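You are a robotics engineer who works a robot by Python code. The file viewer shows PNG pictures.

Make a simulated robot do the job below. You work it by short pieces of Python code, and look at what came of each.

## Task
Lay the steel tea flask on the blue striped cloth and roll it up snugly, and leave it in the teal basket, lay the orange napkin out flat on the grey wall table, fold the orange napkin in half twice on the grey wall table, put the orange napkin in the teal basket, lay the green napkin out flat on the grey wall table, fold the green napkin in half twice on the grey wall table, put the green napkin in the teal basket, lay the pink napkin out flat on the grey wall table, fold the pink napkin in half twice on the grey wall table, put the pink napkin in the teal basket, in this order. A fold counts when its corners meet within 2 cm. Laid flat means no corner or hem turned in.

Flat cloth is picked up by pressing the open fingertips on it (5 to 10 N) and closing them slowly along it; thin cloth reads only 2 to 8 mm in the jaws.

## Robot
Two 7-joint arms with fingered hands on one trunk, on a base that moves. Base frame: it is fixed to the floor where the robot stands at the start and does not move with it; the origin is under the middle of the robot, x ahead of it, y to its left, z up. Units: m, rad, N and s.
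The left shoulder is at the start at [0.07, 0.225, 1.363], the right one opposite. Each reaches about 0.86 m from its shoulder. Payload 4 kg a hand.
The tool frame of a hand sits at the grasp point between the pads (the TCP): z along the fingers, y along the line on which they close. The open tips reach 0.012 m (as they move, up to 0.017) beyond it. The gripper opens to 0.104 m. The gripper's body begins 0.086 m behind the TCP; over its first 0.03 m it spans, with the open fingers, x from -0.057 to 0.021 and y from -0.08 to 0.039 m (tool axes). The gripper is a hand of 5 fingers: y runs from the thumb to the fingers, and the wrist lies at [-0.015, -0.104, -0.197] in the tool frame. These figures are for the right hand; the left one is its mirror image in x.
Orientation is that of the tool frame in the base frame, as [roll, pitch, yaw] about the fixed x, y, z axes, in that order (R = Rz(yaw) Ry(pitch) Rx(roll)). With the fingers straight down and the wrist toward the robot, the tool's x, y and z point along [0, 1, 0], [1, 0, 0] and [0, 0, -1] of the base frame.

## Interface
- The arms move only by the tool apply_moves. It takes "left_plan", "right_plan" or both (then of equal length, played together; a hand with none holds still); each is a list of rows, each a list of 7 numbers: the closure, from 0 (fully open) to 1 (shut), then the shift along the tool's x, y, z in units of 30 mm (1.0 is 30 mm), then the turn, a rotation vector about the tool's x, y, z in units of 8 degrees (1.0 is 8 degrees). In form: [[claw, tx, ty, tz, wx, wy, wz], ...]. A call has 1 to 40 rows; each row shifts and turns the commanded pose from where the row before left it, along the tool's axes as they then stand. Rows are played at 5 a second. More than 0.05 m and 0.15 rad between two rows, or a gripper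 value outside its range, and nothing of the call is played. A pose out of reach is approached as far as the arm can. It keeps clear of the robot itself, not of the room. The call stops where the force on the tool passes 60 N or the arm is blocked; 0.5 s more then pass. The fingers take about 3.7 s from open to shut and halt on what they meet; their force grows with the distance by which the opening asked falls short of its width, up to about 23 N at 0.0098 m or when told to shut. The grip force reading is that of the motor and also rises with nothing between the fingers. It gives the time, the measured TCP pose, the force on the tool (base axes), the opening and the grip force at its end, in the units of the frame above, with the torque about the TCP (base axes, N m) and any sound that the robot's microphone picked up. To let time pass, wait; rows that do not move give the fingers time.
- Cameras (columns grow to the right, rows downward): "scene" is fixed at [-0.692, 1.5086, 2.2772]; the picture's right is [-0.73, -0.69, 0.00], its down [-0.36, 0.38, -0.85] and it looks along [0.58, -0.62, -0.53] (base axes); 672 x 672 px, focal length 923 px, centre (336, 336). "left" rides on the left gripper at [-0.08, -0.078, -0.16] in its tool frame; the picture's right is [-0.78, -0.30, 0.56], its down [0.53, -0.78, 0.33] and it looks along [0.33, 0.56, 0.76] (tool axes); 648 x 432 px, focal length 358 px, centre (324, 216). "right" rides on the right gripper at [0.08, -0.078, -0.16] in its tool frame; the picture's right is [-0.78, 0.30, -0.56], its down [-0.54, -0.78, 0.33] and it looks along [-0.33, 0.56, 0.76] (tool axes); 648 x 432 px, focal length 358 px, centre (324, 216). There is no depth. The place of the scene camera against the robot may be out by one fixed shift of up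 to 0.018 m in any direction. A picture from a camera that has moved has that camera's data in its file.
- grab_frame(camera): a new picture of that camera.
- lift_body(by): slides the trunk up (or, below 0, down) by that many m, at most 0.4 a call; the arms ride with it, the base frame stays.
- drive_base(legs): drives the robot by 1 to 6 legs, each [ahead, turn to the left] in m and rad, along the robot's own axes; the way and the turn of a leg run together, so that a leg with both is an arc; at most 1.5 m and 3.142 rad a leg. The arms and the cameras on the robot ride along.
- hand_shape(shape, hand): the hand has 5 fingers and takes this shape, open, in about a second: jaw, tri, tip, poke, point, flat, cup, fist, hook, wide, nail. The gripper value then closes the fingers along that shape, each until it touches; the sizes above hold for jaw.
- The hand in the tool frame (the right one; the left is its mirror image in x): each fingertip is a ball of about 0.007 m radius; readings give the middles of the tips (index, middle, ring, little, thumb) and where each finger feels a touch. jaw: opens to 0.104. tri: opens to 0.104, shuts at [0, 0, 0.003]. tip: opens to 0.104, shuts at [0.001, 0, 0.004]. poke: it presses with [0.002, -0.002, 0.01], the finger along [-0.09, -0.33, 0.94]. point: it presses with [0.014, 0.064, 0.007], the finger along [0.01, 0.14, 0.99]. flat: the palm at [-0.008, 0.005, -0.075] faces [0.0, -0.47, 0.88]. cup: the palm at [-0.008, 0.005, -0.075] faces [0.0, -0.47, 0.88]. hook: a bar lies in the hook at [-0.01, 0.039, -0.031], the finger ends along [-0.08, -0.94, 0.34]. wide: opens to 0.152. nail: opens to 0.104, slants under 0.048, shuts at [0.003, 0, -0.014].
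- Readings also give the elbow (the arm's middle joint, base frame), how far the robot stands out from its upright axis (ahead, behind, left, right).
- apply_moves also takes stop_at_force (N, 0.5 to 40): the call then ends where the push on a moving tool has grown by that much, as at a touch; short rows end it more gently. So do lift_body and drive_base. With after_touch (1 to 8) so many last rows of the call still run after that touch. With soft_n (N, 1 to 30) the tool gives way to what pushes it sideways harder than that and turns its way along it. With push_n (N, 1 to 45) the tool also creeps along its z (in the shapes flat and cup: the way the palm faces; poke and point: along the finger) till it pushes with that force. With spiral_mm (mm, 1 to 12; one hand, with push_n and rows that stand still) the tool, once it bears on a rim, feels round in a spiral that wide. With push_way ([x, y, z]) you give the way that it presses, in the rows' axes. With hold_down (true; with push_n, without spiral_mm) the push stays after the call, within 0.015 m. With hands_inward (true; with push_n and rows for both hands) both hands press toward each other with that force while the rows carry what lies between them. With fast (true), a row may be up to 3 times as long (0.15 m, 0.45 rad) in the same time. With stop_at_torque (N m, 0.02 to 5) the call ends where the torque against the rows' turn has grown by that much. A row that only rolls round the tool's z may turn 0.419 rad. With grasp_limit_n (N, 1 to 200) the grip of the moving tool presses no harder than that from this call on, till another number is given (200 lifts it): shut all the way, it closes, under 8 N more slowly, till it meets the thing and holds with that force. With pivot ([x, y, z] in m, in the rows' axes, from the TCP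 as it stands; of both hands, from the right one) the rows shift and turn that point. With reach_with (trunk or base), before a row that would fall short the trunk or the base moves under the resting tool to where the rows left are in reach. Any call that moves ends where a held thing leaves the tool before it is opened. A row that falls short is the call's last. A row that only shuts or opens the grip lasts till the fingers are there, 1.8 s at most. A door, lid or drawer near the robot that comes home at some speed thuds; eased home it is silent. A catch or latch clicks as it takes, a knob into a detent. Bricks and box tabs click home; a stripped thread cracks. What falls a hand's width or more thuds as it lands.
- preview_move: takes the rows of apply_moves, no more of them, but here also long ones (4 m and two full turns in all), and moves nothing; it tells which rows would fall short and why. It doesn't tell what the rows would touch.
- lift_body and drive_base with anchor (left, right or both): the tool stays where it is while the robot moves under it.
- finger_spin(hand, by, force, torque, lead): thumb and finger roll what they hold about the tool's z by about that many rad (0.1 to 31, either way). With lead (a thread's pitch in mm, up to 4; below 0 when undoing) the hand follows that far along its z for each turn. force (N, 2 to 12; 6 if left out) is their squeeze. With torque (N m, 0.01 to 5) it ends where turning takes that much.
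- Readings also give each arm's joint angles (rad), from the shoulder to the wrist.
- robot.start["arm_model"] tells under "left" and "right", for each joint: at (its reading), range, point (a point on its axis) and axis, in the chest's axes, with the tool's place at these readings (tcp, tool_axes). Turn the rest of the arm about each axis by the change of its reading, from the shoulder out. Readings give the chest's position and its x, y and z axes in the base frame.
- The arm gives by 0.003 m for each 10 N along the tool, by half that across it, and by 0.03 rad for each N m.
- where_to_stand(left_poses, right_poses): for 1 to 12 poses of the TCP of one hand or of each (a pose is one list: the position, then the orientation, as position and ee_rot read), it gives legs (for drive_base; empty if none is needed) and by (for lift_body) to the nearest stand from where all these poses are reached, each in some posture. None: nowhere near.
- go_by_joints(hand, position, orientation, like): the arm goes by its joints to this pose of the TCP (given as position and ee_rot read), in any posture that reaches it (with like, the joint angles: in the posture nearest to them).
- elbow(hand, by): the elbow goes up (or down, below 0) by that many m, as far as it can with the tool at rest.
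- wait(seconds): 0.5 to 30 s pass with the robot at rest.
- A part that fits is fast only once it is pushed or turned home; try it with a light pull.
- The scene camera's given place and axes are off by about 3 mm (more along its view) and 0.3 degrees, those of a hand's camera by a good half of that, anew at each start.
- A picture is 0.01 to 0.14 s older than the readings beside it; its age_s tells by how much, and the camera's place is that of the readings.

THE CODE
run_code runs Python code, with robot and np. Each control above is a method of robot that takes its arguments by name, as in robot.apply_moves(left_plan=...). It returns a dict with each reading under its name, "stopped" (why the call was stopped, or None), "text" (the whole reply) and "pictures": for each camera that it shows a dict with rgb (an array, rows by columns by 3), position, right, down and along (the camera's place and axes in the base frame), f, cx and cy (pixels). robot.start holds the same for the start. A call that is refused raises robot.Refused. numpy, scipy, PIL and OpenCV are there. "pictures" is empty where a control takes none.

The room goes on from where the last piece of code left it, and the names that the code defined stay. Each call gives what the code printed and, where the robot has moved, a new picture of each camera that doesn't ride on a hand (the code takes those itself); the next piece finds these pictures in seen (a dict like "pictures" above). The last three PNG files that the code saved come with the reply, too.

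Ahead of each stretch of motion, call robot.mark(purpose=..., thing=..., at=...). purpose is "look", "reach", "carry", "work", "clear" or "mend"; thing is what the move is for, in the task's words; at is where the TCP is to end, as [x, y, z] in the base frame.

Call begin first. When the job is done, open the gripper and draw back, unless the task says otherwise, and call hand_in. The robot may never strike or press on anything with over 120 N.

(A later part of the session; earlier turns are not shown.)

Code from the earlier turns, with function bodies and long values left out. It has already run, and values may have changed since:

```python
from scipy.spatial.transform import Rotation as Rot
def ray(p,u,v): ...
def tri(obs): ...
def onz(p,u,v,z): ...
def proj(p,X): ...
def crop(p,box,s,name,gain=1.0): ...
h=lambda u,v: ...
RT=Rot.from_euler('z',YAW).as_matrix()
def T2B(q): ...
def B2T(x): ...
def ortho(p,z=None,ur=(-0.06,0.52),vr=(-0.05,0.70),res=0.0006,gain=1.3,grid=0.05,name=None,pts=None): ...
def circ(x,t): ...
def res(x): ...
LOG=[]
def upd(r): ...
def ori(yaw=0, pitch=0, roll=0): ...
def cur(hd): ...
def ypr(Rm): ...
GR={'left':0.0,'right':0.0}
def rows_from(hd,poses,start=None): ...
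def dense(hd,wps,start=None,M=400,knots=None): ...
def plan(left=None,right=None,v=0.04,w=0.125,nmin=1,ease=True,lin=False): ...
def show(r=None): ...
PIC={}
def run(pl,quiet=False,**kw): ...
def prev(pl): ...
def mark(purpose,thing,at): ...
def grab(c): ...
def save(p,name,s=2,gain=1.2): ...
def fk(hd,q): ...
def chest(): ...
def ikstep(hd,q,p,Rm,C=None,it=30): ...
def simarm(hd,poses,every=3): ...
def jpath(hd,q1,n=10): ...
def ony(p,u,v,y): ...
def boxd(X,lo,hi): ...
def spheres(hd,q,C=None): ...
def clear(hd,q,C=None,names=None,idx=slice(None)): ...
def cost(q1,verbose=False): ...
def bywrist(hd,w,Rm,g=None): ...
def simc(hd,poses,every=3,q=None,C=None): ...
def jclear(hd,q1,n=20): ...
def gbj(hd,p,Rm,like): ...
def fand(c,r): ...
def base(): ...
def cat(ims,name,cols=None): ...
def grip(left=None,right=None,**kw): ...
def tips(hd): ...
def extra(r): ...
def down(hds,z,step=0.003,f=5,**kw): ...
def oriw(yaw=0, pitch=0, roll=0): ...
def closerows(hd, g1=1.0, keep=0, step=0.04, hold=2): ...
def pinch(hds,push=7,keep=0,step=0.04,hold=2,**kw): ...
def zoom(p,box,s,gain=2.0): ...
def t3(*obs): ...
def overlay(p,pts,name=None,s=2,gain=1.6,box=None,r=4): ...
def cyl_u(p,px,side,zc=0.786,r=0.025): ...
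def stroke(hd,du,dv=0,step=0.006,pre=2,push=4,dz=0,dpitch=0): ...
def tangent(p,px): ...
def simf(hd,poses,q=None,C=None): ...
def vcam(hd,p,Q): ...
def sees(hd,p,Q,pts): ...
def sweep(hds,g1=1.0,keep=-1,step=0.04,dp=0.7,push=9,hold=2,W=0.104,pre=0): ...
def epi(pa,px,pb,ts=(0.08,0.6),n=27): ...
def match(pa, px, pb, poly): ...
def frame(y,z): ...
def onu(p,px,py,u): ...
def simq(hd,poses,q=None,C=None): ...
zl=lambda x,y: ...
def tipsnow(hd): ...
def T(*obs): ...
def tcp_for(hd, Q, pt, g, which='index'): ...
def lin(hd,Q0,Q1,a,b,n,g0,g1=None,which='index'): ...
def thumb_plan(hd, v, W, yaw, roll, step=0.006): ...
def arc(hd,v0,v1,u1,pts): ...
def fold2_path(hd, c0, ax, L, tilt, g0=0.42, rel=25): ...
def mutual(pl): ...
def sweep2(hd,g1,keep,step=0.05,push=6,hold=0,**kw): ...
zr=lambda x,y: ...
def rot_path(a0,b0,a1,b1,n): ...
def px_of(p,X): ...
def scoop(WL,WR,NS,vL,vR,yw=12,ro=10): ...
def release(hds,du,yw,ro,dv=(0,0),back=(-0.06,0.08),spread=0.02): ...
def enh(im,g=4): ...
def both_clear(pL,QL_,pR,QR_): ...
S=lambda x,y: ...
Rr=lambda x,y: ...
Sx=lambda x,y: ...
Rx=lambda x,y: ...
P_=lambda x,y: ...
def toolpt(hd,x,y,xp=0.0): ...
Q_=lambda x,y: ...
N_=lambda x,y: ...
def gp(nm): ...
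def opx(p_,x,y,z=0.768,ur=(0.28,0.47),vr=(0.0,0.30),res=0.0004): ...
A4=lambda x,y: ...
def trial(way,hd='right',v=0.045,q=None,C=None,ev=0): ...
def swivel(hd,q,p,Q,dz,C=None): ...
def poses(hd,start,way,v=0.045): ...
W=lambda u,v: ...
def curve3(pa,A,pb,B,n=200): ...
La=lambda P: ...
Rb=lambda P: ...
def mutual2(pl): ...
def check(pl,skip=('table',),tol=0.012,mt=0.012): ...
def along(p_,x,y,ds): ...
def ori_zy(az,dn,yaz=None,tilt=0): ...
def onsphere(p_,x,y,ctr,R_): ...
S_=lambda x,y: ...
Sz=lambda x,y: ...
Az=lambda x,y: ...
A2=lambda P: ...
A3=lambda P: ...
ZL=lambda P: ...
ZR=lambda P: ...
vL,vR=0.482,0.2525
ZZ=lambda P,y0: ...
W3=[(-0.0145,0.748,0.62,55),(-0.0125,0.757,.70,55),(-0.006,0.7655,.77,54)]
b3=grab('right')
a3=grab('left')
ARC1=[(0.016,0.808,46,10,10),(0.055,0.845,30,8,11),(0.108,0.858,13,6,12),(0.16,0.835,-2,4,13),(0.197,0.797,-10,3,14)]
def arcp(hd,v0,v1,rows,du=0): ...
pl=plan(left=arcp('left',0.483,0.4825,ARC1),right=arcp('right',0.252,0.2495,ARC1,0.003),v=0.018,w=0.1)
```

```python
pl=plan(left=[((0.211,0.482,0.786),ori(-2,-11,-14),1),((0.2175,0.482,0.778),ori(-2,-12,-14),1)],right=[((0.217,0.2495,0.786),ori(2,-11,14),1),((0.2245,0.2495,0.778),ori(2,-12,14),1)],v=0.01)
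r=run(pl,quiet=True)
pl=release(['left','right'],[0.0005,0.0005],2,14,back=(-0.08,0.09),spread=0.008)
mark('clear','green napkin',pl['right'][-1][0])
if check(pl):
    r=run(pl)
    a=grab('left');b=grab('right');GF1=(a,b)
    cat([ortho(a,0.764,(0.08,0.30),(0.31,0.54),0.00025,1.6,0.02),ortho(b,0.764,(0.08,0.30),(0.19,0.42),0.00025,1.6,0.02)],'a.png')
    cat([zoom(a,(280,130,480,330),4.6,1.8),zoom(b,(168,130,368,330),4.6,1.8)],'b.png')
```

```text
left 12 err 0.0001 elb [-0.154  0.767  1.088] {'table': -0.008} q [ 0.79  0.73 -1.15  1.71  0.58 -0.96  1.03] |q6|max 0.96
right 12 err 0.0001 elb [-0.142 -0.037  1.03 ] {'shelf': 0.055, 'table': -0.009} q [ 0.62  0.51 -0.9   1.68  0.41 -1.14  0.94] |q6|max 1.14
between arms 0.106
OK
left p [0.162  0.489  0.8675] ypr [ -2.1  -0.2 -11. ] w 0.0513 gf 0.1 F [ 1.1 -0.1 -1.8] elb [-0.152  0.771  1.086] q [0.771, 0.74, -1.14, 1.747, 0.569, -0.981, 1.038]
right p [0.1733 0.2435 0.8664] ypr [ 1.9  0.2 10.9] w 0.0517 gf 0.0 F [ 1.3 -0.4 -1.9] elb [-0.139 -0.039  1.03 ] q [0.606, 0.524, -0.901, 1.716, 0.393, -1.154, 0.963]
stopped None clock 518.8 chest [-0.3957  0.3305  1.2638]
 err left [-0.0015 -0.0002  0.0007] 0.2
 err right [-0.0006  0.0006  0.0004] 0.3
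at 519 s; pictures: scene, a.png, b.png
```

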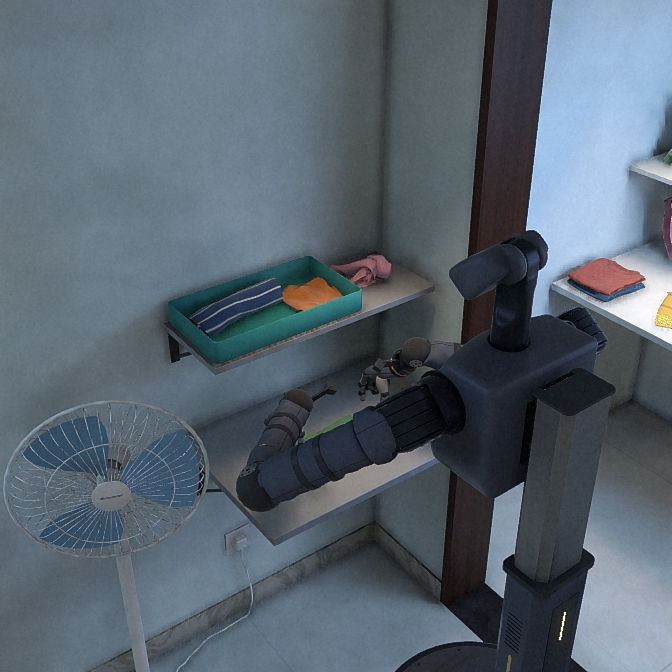

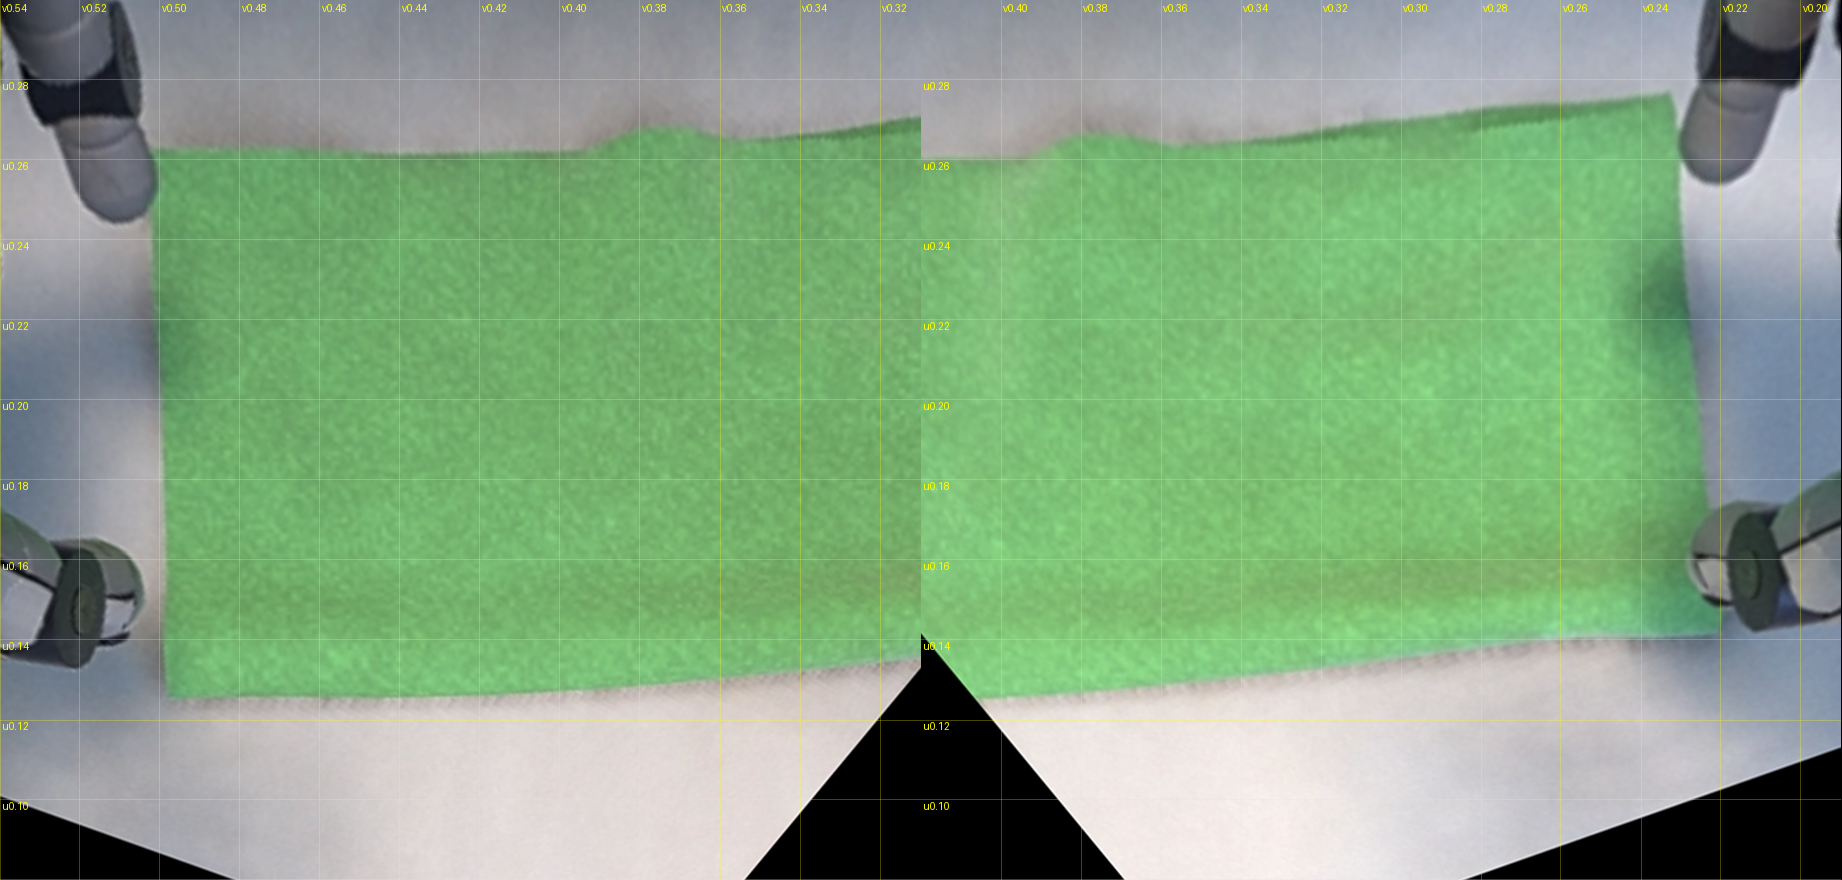

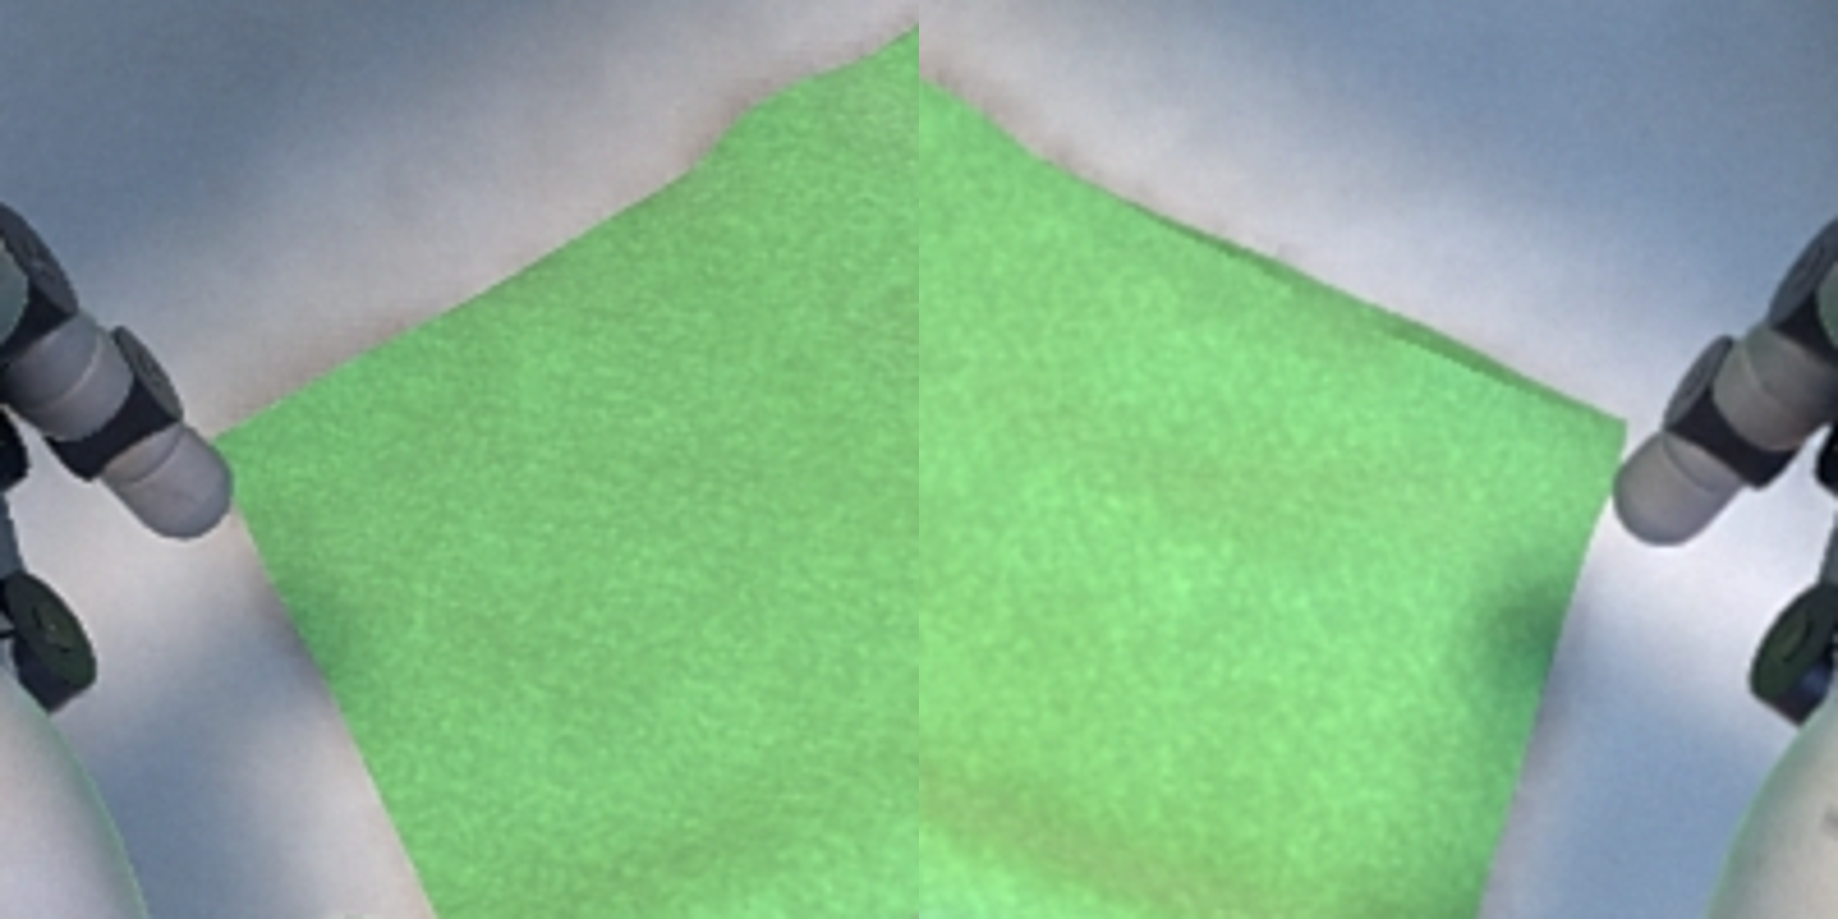

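```python
QL=ori(-10,-6,-10);QR=ori(60,10,-5)
b0=np.array([0.194,0.472,0.770]);a0=np.array([0.207,0.260,0.770])
b1=np.array([0.003,0.365,0.770]);d=Rot.from_euler('z',88.3,degrees=True).apply(a0-b0);a1=b1+d;print(a1)
pl0=plan(left=[(tcp_for('left',QL,b0+[0,0.004,0.04],0.5),QL,0.5),(tcp_for('left',QL,b0+[0,0,0.009],0.5),QL,0.5)],
         right=[(tcp_for('right',ori(48,8,-2),a0+[-0.02,-0.004,0.045],0.5,'thumb'),ori(48,8,-2),0.5),(tcp_for('right',QR,a0+[0,0,0.009],0.5,'thumb'),QR,0.5)],v=0.025,w=0.14)
A,B,ss=rot_path(a0,b0,a1,b1,22)
pl1={'left':[(tcp_for('left',QL,x,0.5),QL,0.5) for x in B],'right':[(tcp_for('right',QR,x,0.5,'thumb'),QR,0.5) for x in A]}
both={hd:pl0[hd]+pl1[hd] for hd in pl0}
check(both);prev(both)
```

```text
[0.2153 0.3717 0.77  ]
left 31 err 0.0002 elb [-0.214  0.725  1.007] {'table': -0.001} q [ 0.44  0.58 -1.29  1.96  0.16 -1.14  1.21] |q6|max 1.14
right 31 err 0.0002 elb [-0.062  0.096  1.066] {'table': -0.003} q [ 0.91  0.11 -1.33  0.81  1.35 -0.46 -0.61] |q6|max 1.11
between arms 0.064
OK
31 rows: ['every row is in reach']
at 519 s; pictures: scene
```

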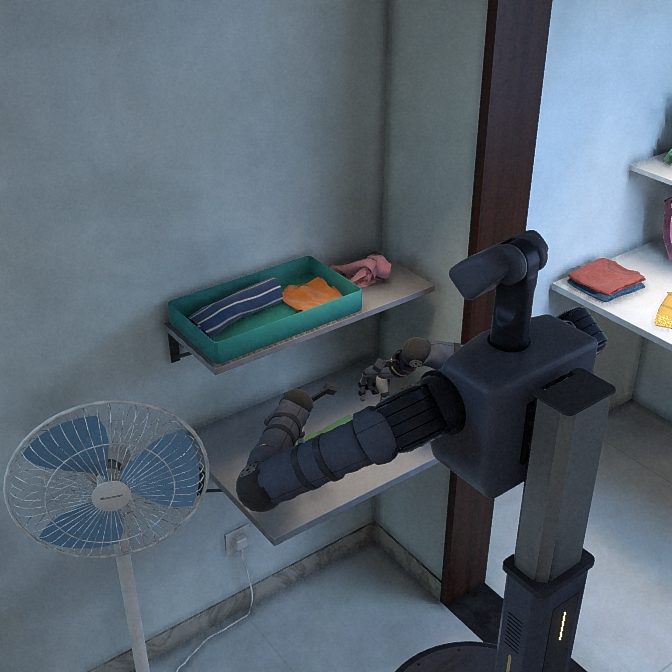

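```python
mark('reach','green napkin',pl0['left'][-1][0])
r=run(pl0,quiet=True)
pl={}
for hd,k in(('left',0),('right',4)):
    p,Q=cur(hd);dz=0.7695-tips(hd)[k][2];pl[hd]=[(p+[0,0,dz*(i+1)/3],Q,0.5) for i in range(3)]
r=run(pl,quiet=True,stop_at_force=6);print(r['stopped'],tips('left')[0],tips('right')[4])
bb=tips('left')[0];aa=tips('right')[4]
pL,QLc=cur('left');pR,QRc=cur('right')
b1_=np.r_[b1[:2],bb[2]];a1_=np.r_[(b1+Rot.from_euler('z',88.3,degrees=True).apply(aa-bb))[:2],aa[2]]
A,B,ss=rot_path(aa,bb,a1_,b1_,22)
pl1={'left':[(pL,QLc,0.5)]*2+[(pL+np.r_[(x-bb)[:2],0],QLc,0.5) for x in B],'right':[(pR,QRc,0.5)]*2+[(pR+np.r_[(x-aa)[:2],0],QRc,0.5) for x in A]}
mark('work','green napkin',pl1['left'][-1][0])
r=run(pl1,push_n=7);print(tips('left')[0],tips('right')[4])
a=grab('left');b=grab('right')
cat([ortho(a,0.764,(-0.06,0.30),(0.25,0.49),0.0004,1.6,0.02),ortho(b,0.764,(-0.06,0.30),(0.25,0.49),0.0004,1.6,0.02)],'a.png')
cat([zoom(a,(200,0,648,432),2,1.4),zoom(b,(0,0,448,432),2,1.4)],'b.png')
```

```text
None [0.1942 0.4722 0.7697] [0.2065 0.2595 0.7701]
left p [-0.0297  0.3717  0.7742] ypr [ -9.9  -5.9 -10. ] w 0.0507 gf 0.1 F [0.5 1.3 0.7] elb [-0.223  0.721  0.998] q [0.375, 0.569, -1.232, 1.969, 0.126, -1.147, 1.173]
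right p [0.2324 0.3993 0.7787] ypr [60.   9.7 -5.2] w 0.0524 gf 0.1 F [ 2.3 -2.7  5.5] elb [-0.059  0.094  1.062] q [0.895, 0.117, -1.293, 0.845, 1.278, -0.473, -0.567]
stopped None clock 528.2 chest [-0.3968  0.3302  1.2641]
 err left [-0.001  -0.0005 -0.0023] 0.2
 err right [0.0003 0.     0.    ] 0.3
[0.0009 0.364  0.7678] [0.2163 0.371  0.7703]
at 529 s; pictures: scene, a.png, b.png
```

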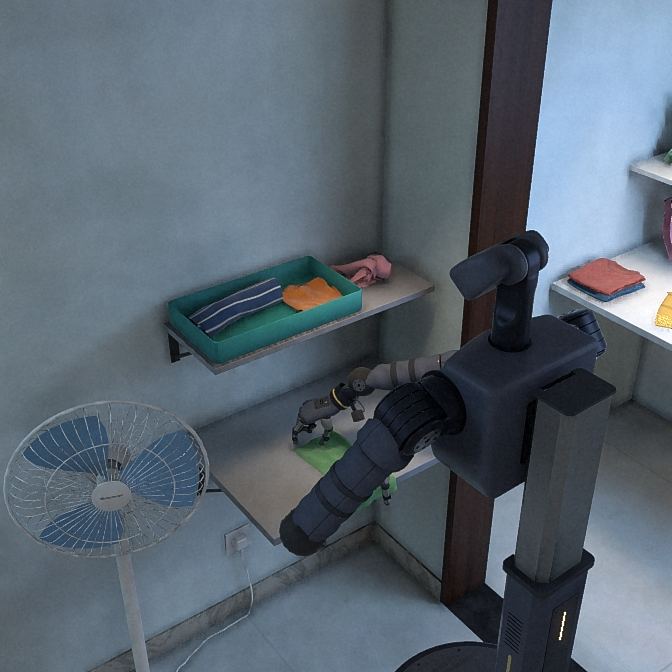

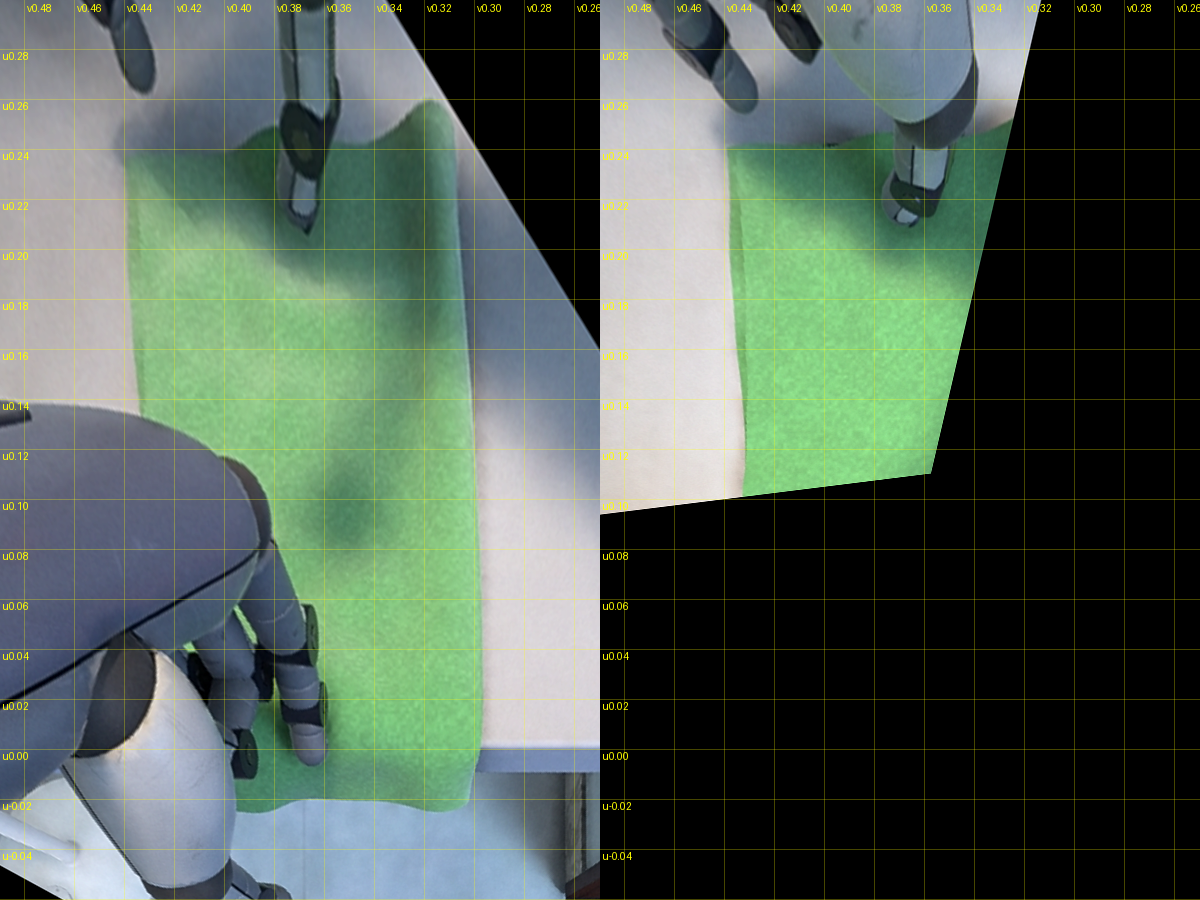

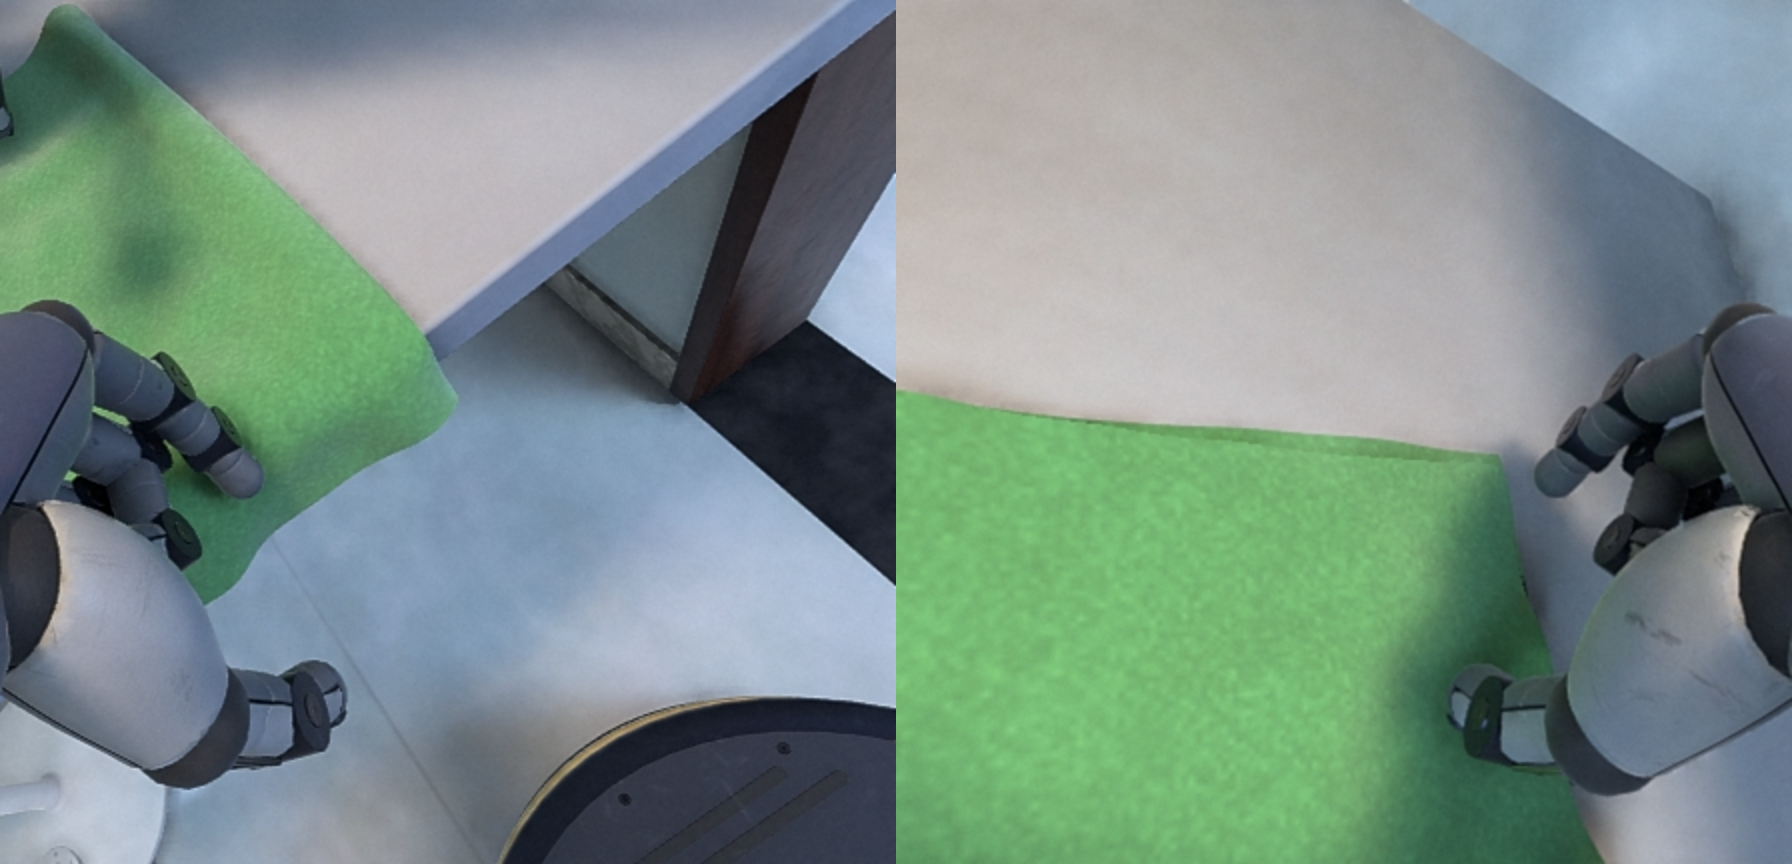

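```python
import inspect
show()
for hd in ('left','right'): print(hd,GR[hd],tips(hd)[[0,4]])
S_=grab('scene');L_=grab('left');R_=grab('right')
save(L_,'l.png',1.5,1.5);save(R_,'r.png',1.5,1.5)
ortho(S_,z=0.765,ur=(-0.08,0.32),vr=(0.18,0.56),res=0.0005,gain=1.5,name='o.png')
```

```text
left p [-0.0297  0.3717  0.7742] ypr [ -9.9  -5.9 -10. ] w 0.0507 gf 0.1 F [0.5 1.3 0.7] elb [-0.223  0.721  0.998] q [0.375, 0.569, -1.232, 1.969, 0.126, -1.147, 1.173]
right p [0.2324 0.3993 0.7787] ypr [60.   9.7 -5.2] w 0.0524 gf 0.1 F [ 2.3 -2.7  5.5] elb [-0.059  0.094  1.062] q [0.895, 0.117, -1.293, 0.845, 1.278, -0.473, -0.567]
stopped None clock 528.2 chest [-0.3968  0.3302  1.2641]
left 0.5 [[ 0.0009  0.364   0.7678]
 [-0.0634  0.3769  0.7744]]
right 0.5 [[0.249  0.4281 0.7808]
 [0.2163 0.371  0.7703]]
at 529 s; pictures: l.png, r.png, o.png
```

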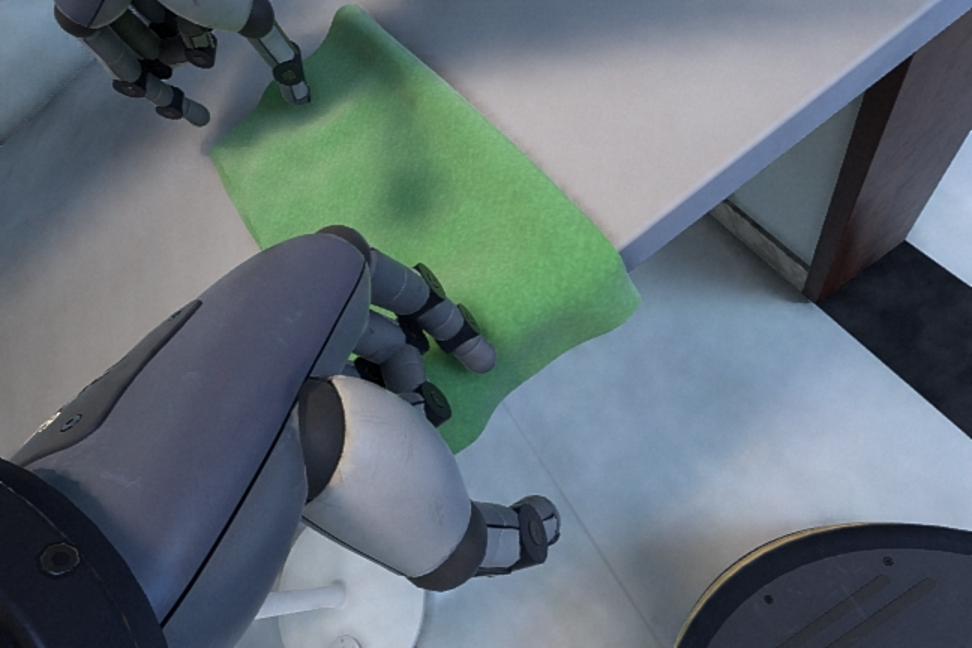

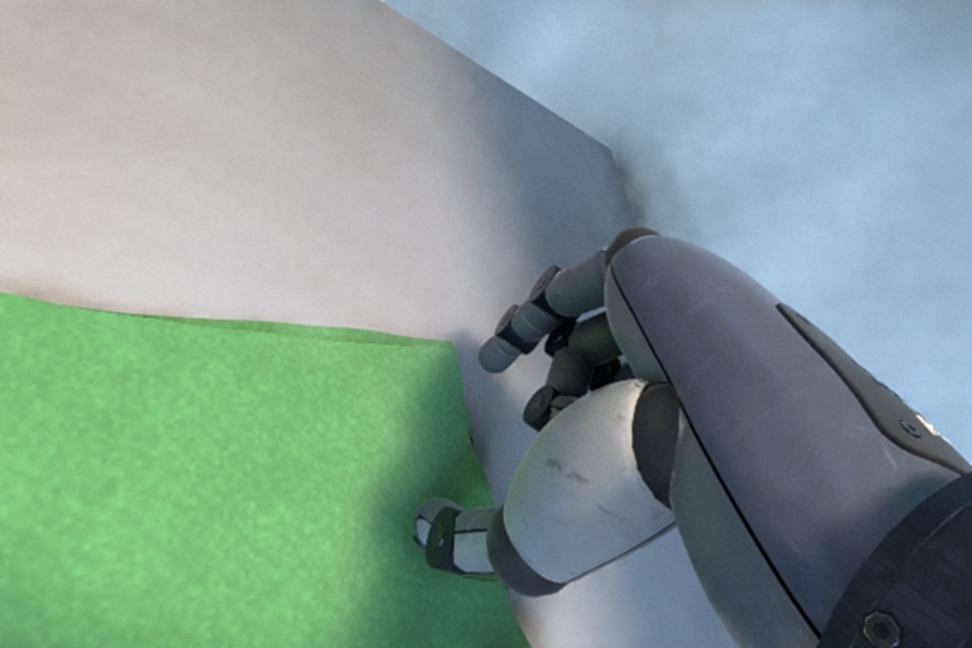

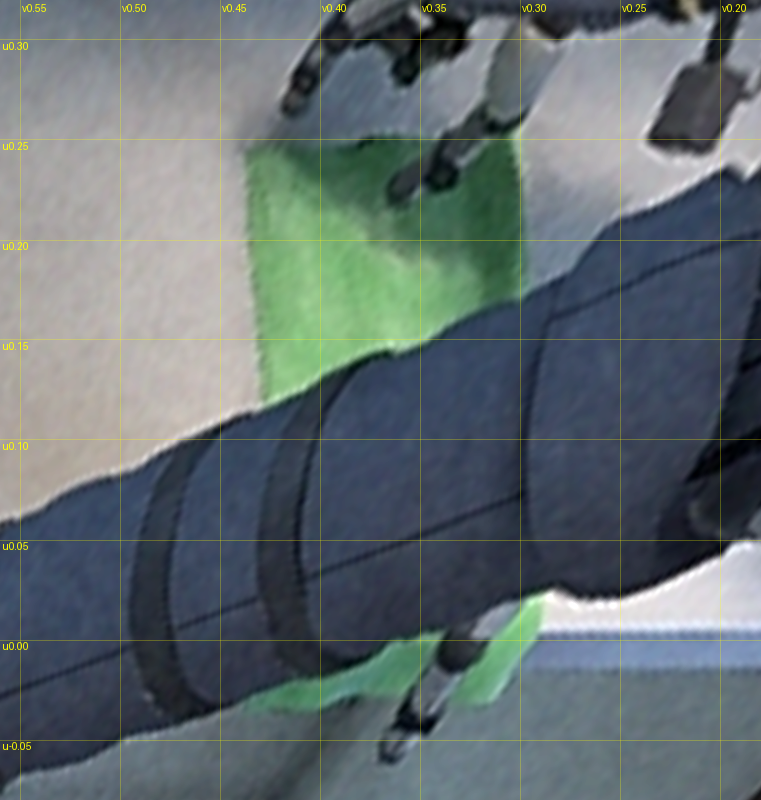

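```python
vL,vR=0.408,0.323
YW,RO=24,14
W1=[(-0.060,0.771,.48,12),(-0.04,0.722,.3,43),(0.004,0.7215,.30,52),(0.002,0.7275,.35,54),(-0.006,0.731,.43,55),(-0.0115,0.739,.53,55),(-0.0145,0.748,.62,55),(-0.0125,0.757,.70,55),(-0.006,0.7655,.77,54)]
N1=[3,5,4,2,3,3,2,2,2]
pL,QL=cur('left');pR,QR=cur('right')
QL1=ori(-YW,12,-RO);QR1=ori(YW,12,RO)
eL=tcp_for('left',QL1,(-0.060,vL,0.778),0.48,'thumb');eR=tcp_for('right',QR1,(-0.060,vR,0.778),0.48,'thumb')
print(eL,eR)
pl=plan(left=[(pL+[0,0,0.016],QL,0.5),(pL+[-0.002,0.02,0.024],ori(-16,2,-12),0.5),(eL+[0,0,0.006],ori(-22,10,-14),0.48),(eL,QL1,0.48)],
        right=[(pR+[0,0,0.02],QR,0.5),(np.array([0.15,0.36,0.825]),ori(45,10,3),0.5),(np.array([0.02,0.335,0.815]),ori(28,12,12),0.48),(eR,QR1,0.48)],v=0.035)
print(len(pl['left']));check(pl);prev(pl)
```

```text
[-0.0292  0.3971  0.7883] [-0.0292  0.3339  0.7883]
10
left 10 err 0.0001 elb [-0.273  0.776  1.026] {'table': 0.011} q [ 0.26  0.78 -1.2   2.01 -0.12 -0.68  1.19] |q6|max 1.18
right 10 err 0.0002 elb [-0.285 -0.048  0.974] {'table': 0.014} q [ 0.1   0.54 -1.03  1.98 -0.15 -0.8   1.01] |q6|max 0.83
between arms -0.003
NOT OK
10 rows: ['every row is in reach']
at 529 s; pictures: scene
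```

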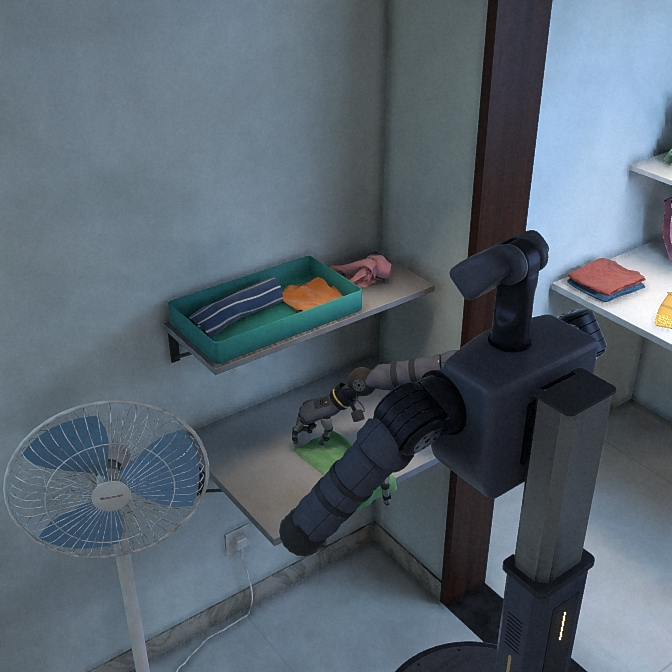

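```python
for i,l in enumerate(LOG):
    try:
        a=B2T(l['left_position']);b=B2T(l['right_position'])
    except Exception as e: continue
    if np.linalg.norm(a-b)<0.13:
        Ra=RT.T@Rot.from_euler('xyz',l['left_ee_rot']).as_matrix();Rb=RT.T@Rot.from_euler('xyz',l['right_ee_rot']).as_matrix()
        print(i,l['clock'],a.round(3),ypr(Ra).round(0),l['left_width'],b.round(3),ypr(Rb).round(0),l['right_width'])
```

```text
104 301.2 [-0.026  0.384  0.76 ] [-24.  46. -14.] 0.0652 [-0.023  0.292  0.757] [24. 46. 15.] 0.0652
105 304.9 [0.006 0.383 0.785] [-24.  54. -14.] 0.0298 [0.005 0.298 0.784] [24. 54. 14.] 0.0276
106 307.3 [-0.002  0.383  0.776] [-24.  50. -14.] 0.0 [-0.002  0.297  0.776] [24. 50. 14.] 0.0
107 311.2 [0.213 0.384 0.787] [-15.  -6. -22.] 0.0 [0.211 0.297 0.788] [15. -6. 22.] 0.0
112 322.2 [0.193 0.371 0.806] [ -8.  -4. -25.] 0.0336 [0.222 0.249 0.791] [ 28. -10.  27.] 0.0346
113 324.1 [0.164 0.301 0.78 ] [-15.  -9. -32.] 0.0336 [0.223 0.251 0.776] [ 28. -10.  27.] 0.0344
114 326.4 [0.131 0.286 0.776] [-15.  -9. -32.] 0.034 [0.222 0.251 0.776] [ 28. -10.  27.] 0.0333
at 529 s; pictures: none, as the robot has not moved
```

```python
def scoop2(W,NS,vL,vR,yw,ro):
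    pl={}
    for hd,s,v in (('left',1,vL),('right',-1,vR)):
        p,Q0=cur(hd);a=tips(hd)[4];g0=GR[hd];pl[hd]=[]
        for (u,z,g1,pi,dv),n in zip(W,NS):
            Q1=ori(-yw*s,pi,-ro*s);b=np.array([u,v+s*dv,z])
            pl[hd]+=lin(hd,Q0,Q1,a,b,n,g0,g1,'thumb');Q0,a,g0=Q1,b,g1
    return pl
QL1=ori(-YW,43,-RO);QR1=ori(YW,43,RO)
eL=tcp_for('left',QL1,(-0.052,vL+0.010,0.730),0.3,'thumb');eR=tcp_for('right',QR1,(-0.052,vR-0.010,0.730),0.3,'thumb')
print(eL,eR)
pl=plan(left=[(pL+[0,0,0.016],QL,0.5),(pL+[-0.004,0.025,0.022],ori(-16,8,-12),0.45),(eL+[-0.012,0.006,0.018],ori(-22,30,-14),0.36),(eL,QL1,0.3)],
        right=[(pR+[0,0,0.02],QR,0.5),(np.array([0.13,0.345,0.825]),ori(42,15,5),0.45),(eR+[0.0,-0.006,0.035],ori(27,33,12),0.36),(eR,QR1,0.3)],v=0.035)
print(len(pl['left']));check(pl);
for a,b in zip(pl['left'],pl['right']): print(a[0].round(3),ypr(a[1]).round(0),round(a[2],2),b[0].round(3),ypr(b[1]).round(0),round(b[2],2))
```

```text
[-0.0221  0.4132  0.7613] [-0.0221  0.3178  0.7613]
12
left 12 err 0.0002 elb [-0.384  0.726  0.984] {'table': 0.011} q [-0.2   0.59 -0.85  1.68 -1.94 -0.46  2.55] |q6|max 1.18
right 12 err 0.0001 elb [-0.467  0.112  0.963] {'table': 0.014} q [-0.49 -0.01 -0.28  1.65 -0.73  0.25  0.79] |q6|max 0.61
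between arms 0.052
OK
[-0.03   0.372  0.789] [-10.  -6. -10.] 0.5 [0.232 0.399 0.796] [60. 10. -5.] 0.5
[-0.031  0.376  0.794] [-12.  -2. -11.] 0.48 [0.216 0.389 0.812] [54. 12. -2.] 0.48
[-0.032  0.384  0.795] [-13.   2. -11.] 0.47 [0.187 0.372 0.82 ] [50. 13.  0.] 0.47
[-0.033  0.391  0.796] [-15.   5. -12.] 0.46 [0.156 0.356 0.824] [46. 14.  3.] 0.46
[-0.034  0.398  0.796] [-16.   9. -12.] 0.45 [0.124 0.343 0.825] [41. 16.  5.] 0.45
[-0.034  0.403  0.795] [-17.  13. -13.] 0.43 [0.09  0.334 0.823] [38. 19.  6.] 0.43
[-0.034  0.408  0.793] [-18.  17. -13.] 0.41 [0.056 0.327 0.819] [36. 22.  7.] 0.41
[-0.034  0.413  0.789] [-19.  21. -13.] 0.4 [0.022 0.32  0.814] [33. 26.  8.] 0.4
[-0.034  0.418  0.784] [-21.  26. -14.] 0.38 [-0.011  0.314  0.805] [30. 30. 10.] 0.38
[-0.034  0.419  0.777] [-22.  32. -14.] 0.35 [-0.022  0.312  0.793] [27. 35. 12.] 0.35
[-0.027  0.416  0.767] [-23.  39. -14.] 0.32 [-0.022  0.315  0.773] [25. 40. 13.] 0.32
[-0.022  0.413  0.761] [-24.  43. -14.] 0.3 [-0.022  0.318  0.761] [24. 43. 14.] 0.3
at 529 s; pictures: none, as the robot has not moved
```

```python
if prev(pl):
    mark('reach','near end of the green napkin',(eL+eR)/2)
    r=run(pl)
    for hd in ('left','right'): print(hd,tips(hd)[[0,4]])
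    save(PIC['left'],'l.png',1.5,1.5);save(PIC['right'],'r.png',1.5,1.5)
```

```text
12 rows: ['every row is in reach']
left p [-0.0218  0.413   0.7613] ypr [-24.2  43.2 -13.9] w 0.0737 gf 0.0 F [ 1.7  0.  -0.6] elb [-0.361  0.74   0.99 ] q [-0.134, 0.639, -0.969, 1.686, -1.843, -0.552, 2.503]
right p [-0.0236  0.3186  0.7578] ypr [24.1 42.8 14.3] w 0.0758 gf 0.0 F [0.1 0.4 1.2] elb [-0.46   0.097  0.964] q [-0.492, 0.04, -0.325, 1.649, -0.487, 0.241, 0.588]
stopped None clock 532.3 chest [-0.3964  0.3302  1.2637]
 err left [ 0.0003 -0.0002  0.    ] 0.2
 err right [-0.0015  0.0008 -0.0035] 0.4
left [[ 0.0122  0.4046  0.787 ]
 [-0.0525  0.418   0.7305]]
right [[ 0.0115  0.3266  0.7844]
 [-0.0539  0.3131  0.7265]]
at 532 s; pictures: scene, l.png, r.png
```

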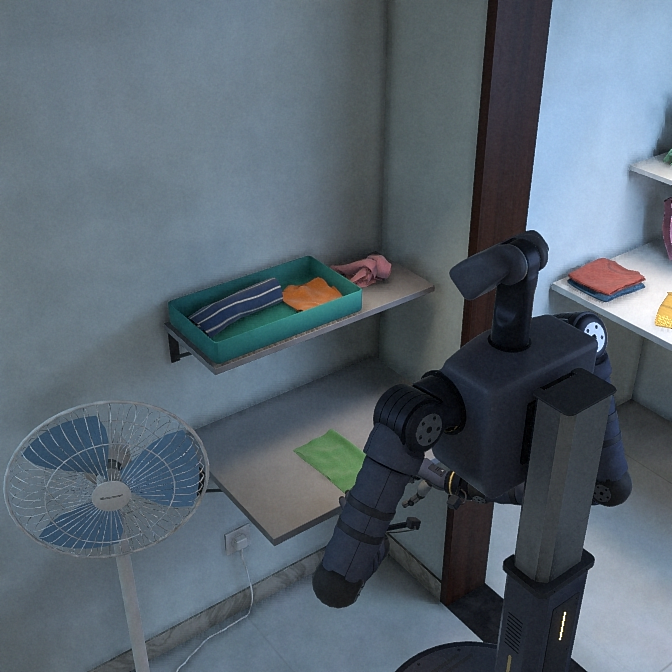

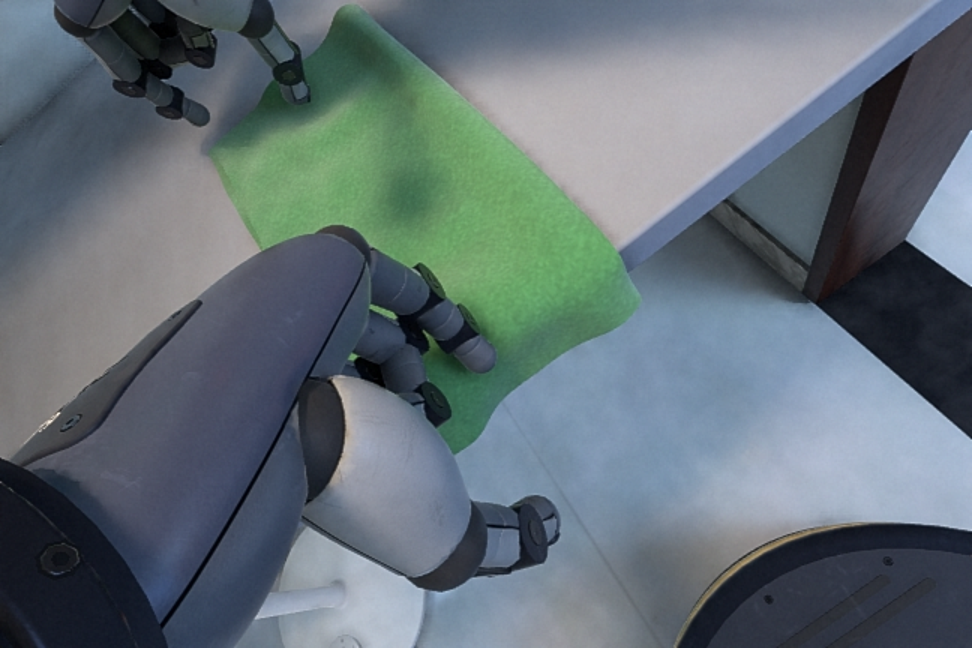

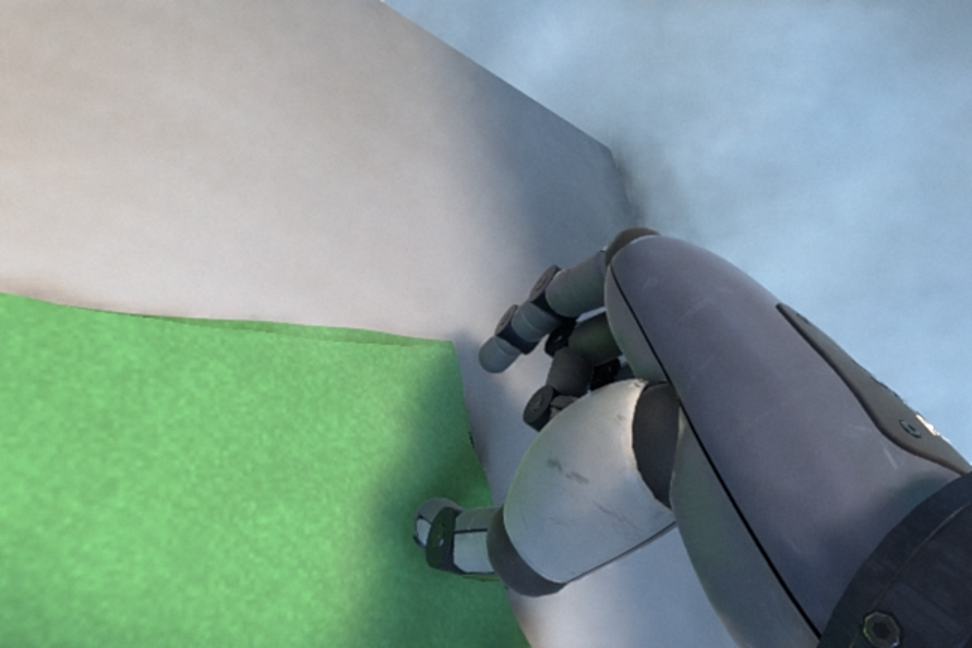

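```python
L_=grab('left');R_=grab('right');S_=grab('scene')
save(L_,'l.png',1.5,1.5);save(R_,'r.png',1.5,1.5)
cat([ortho(x,z=0.765,ur=(-0.08,0.30),vr=(0.25,0.50),res=0.0005,gain=1.5) for x in (L_,R_,S_)],'o.png')
```

```text
at 532 s; pictures: l.png, r.png, o.png
```

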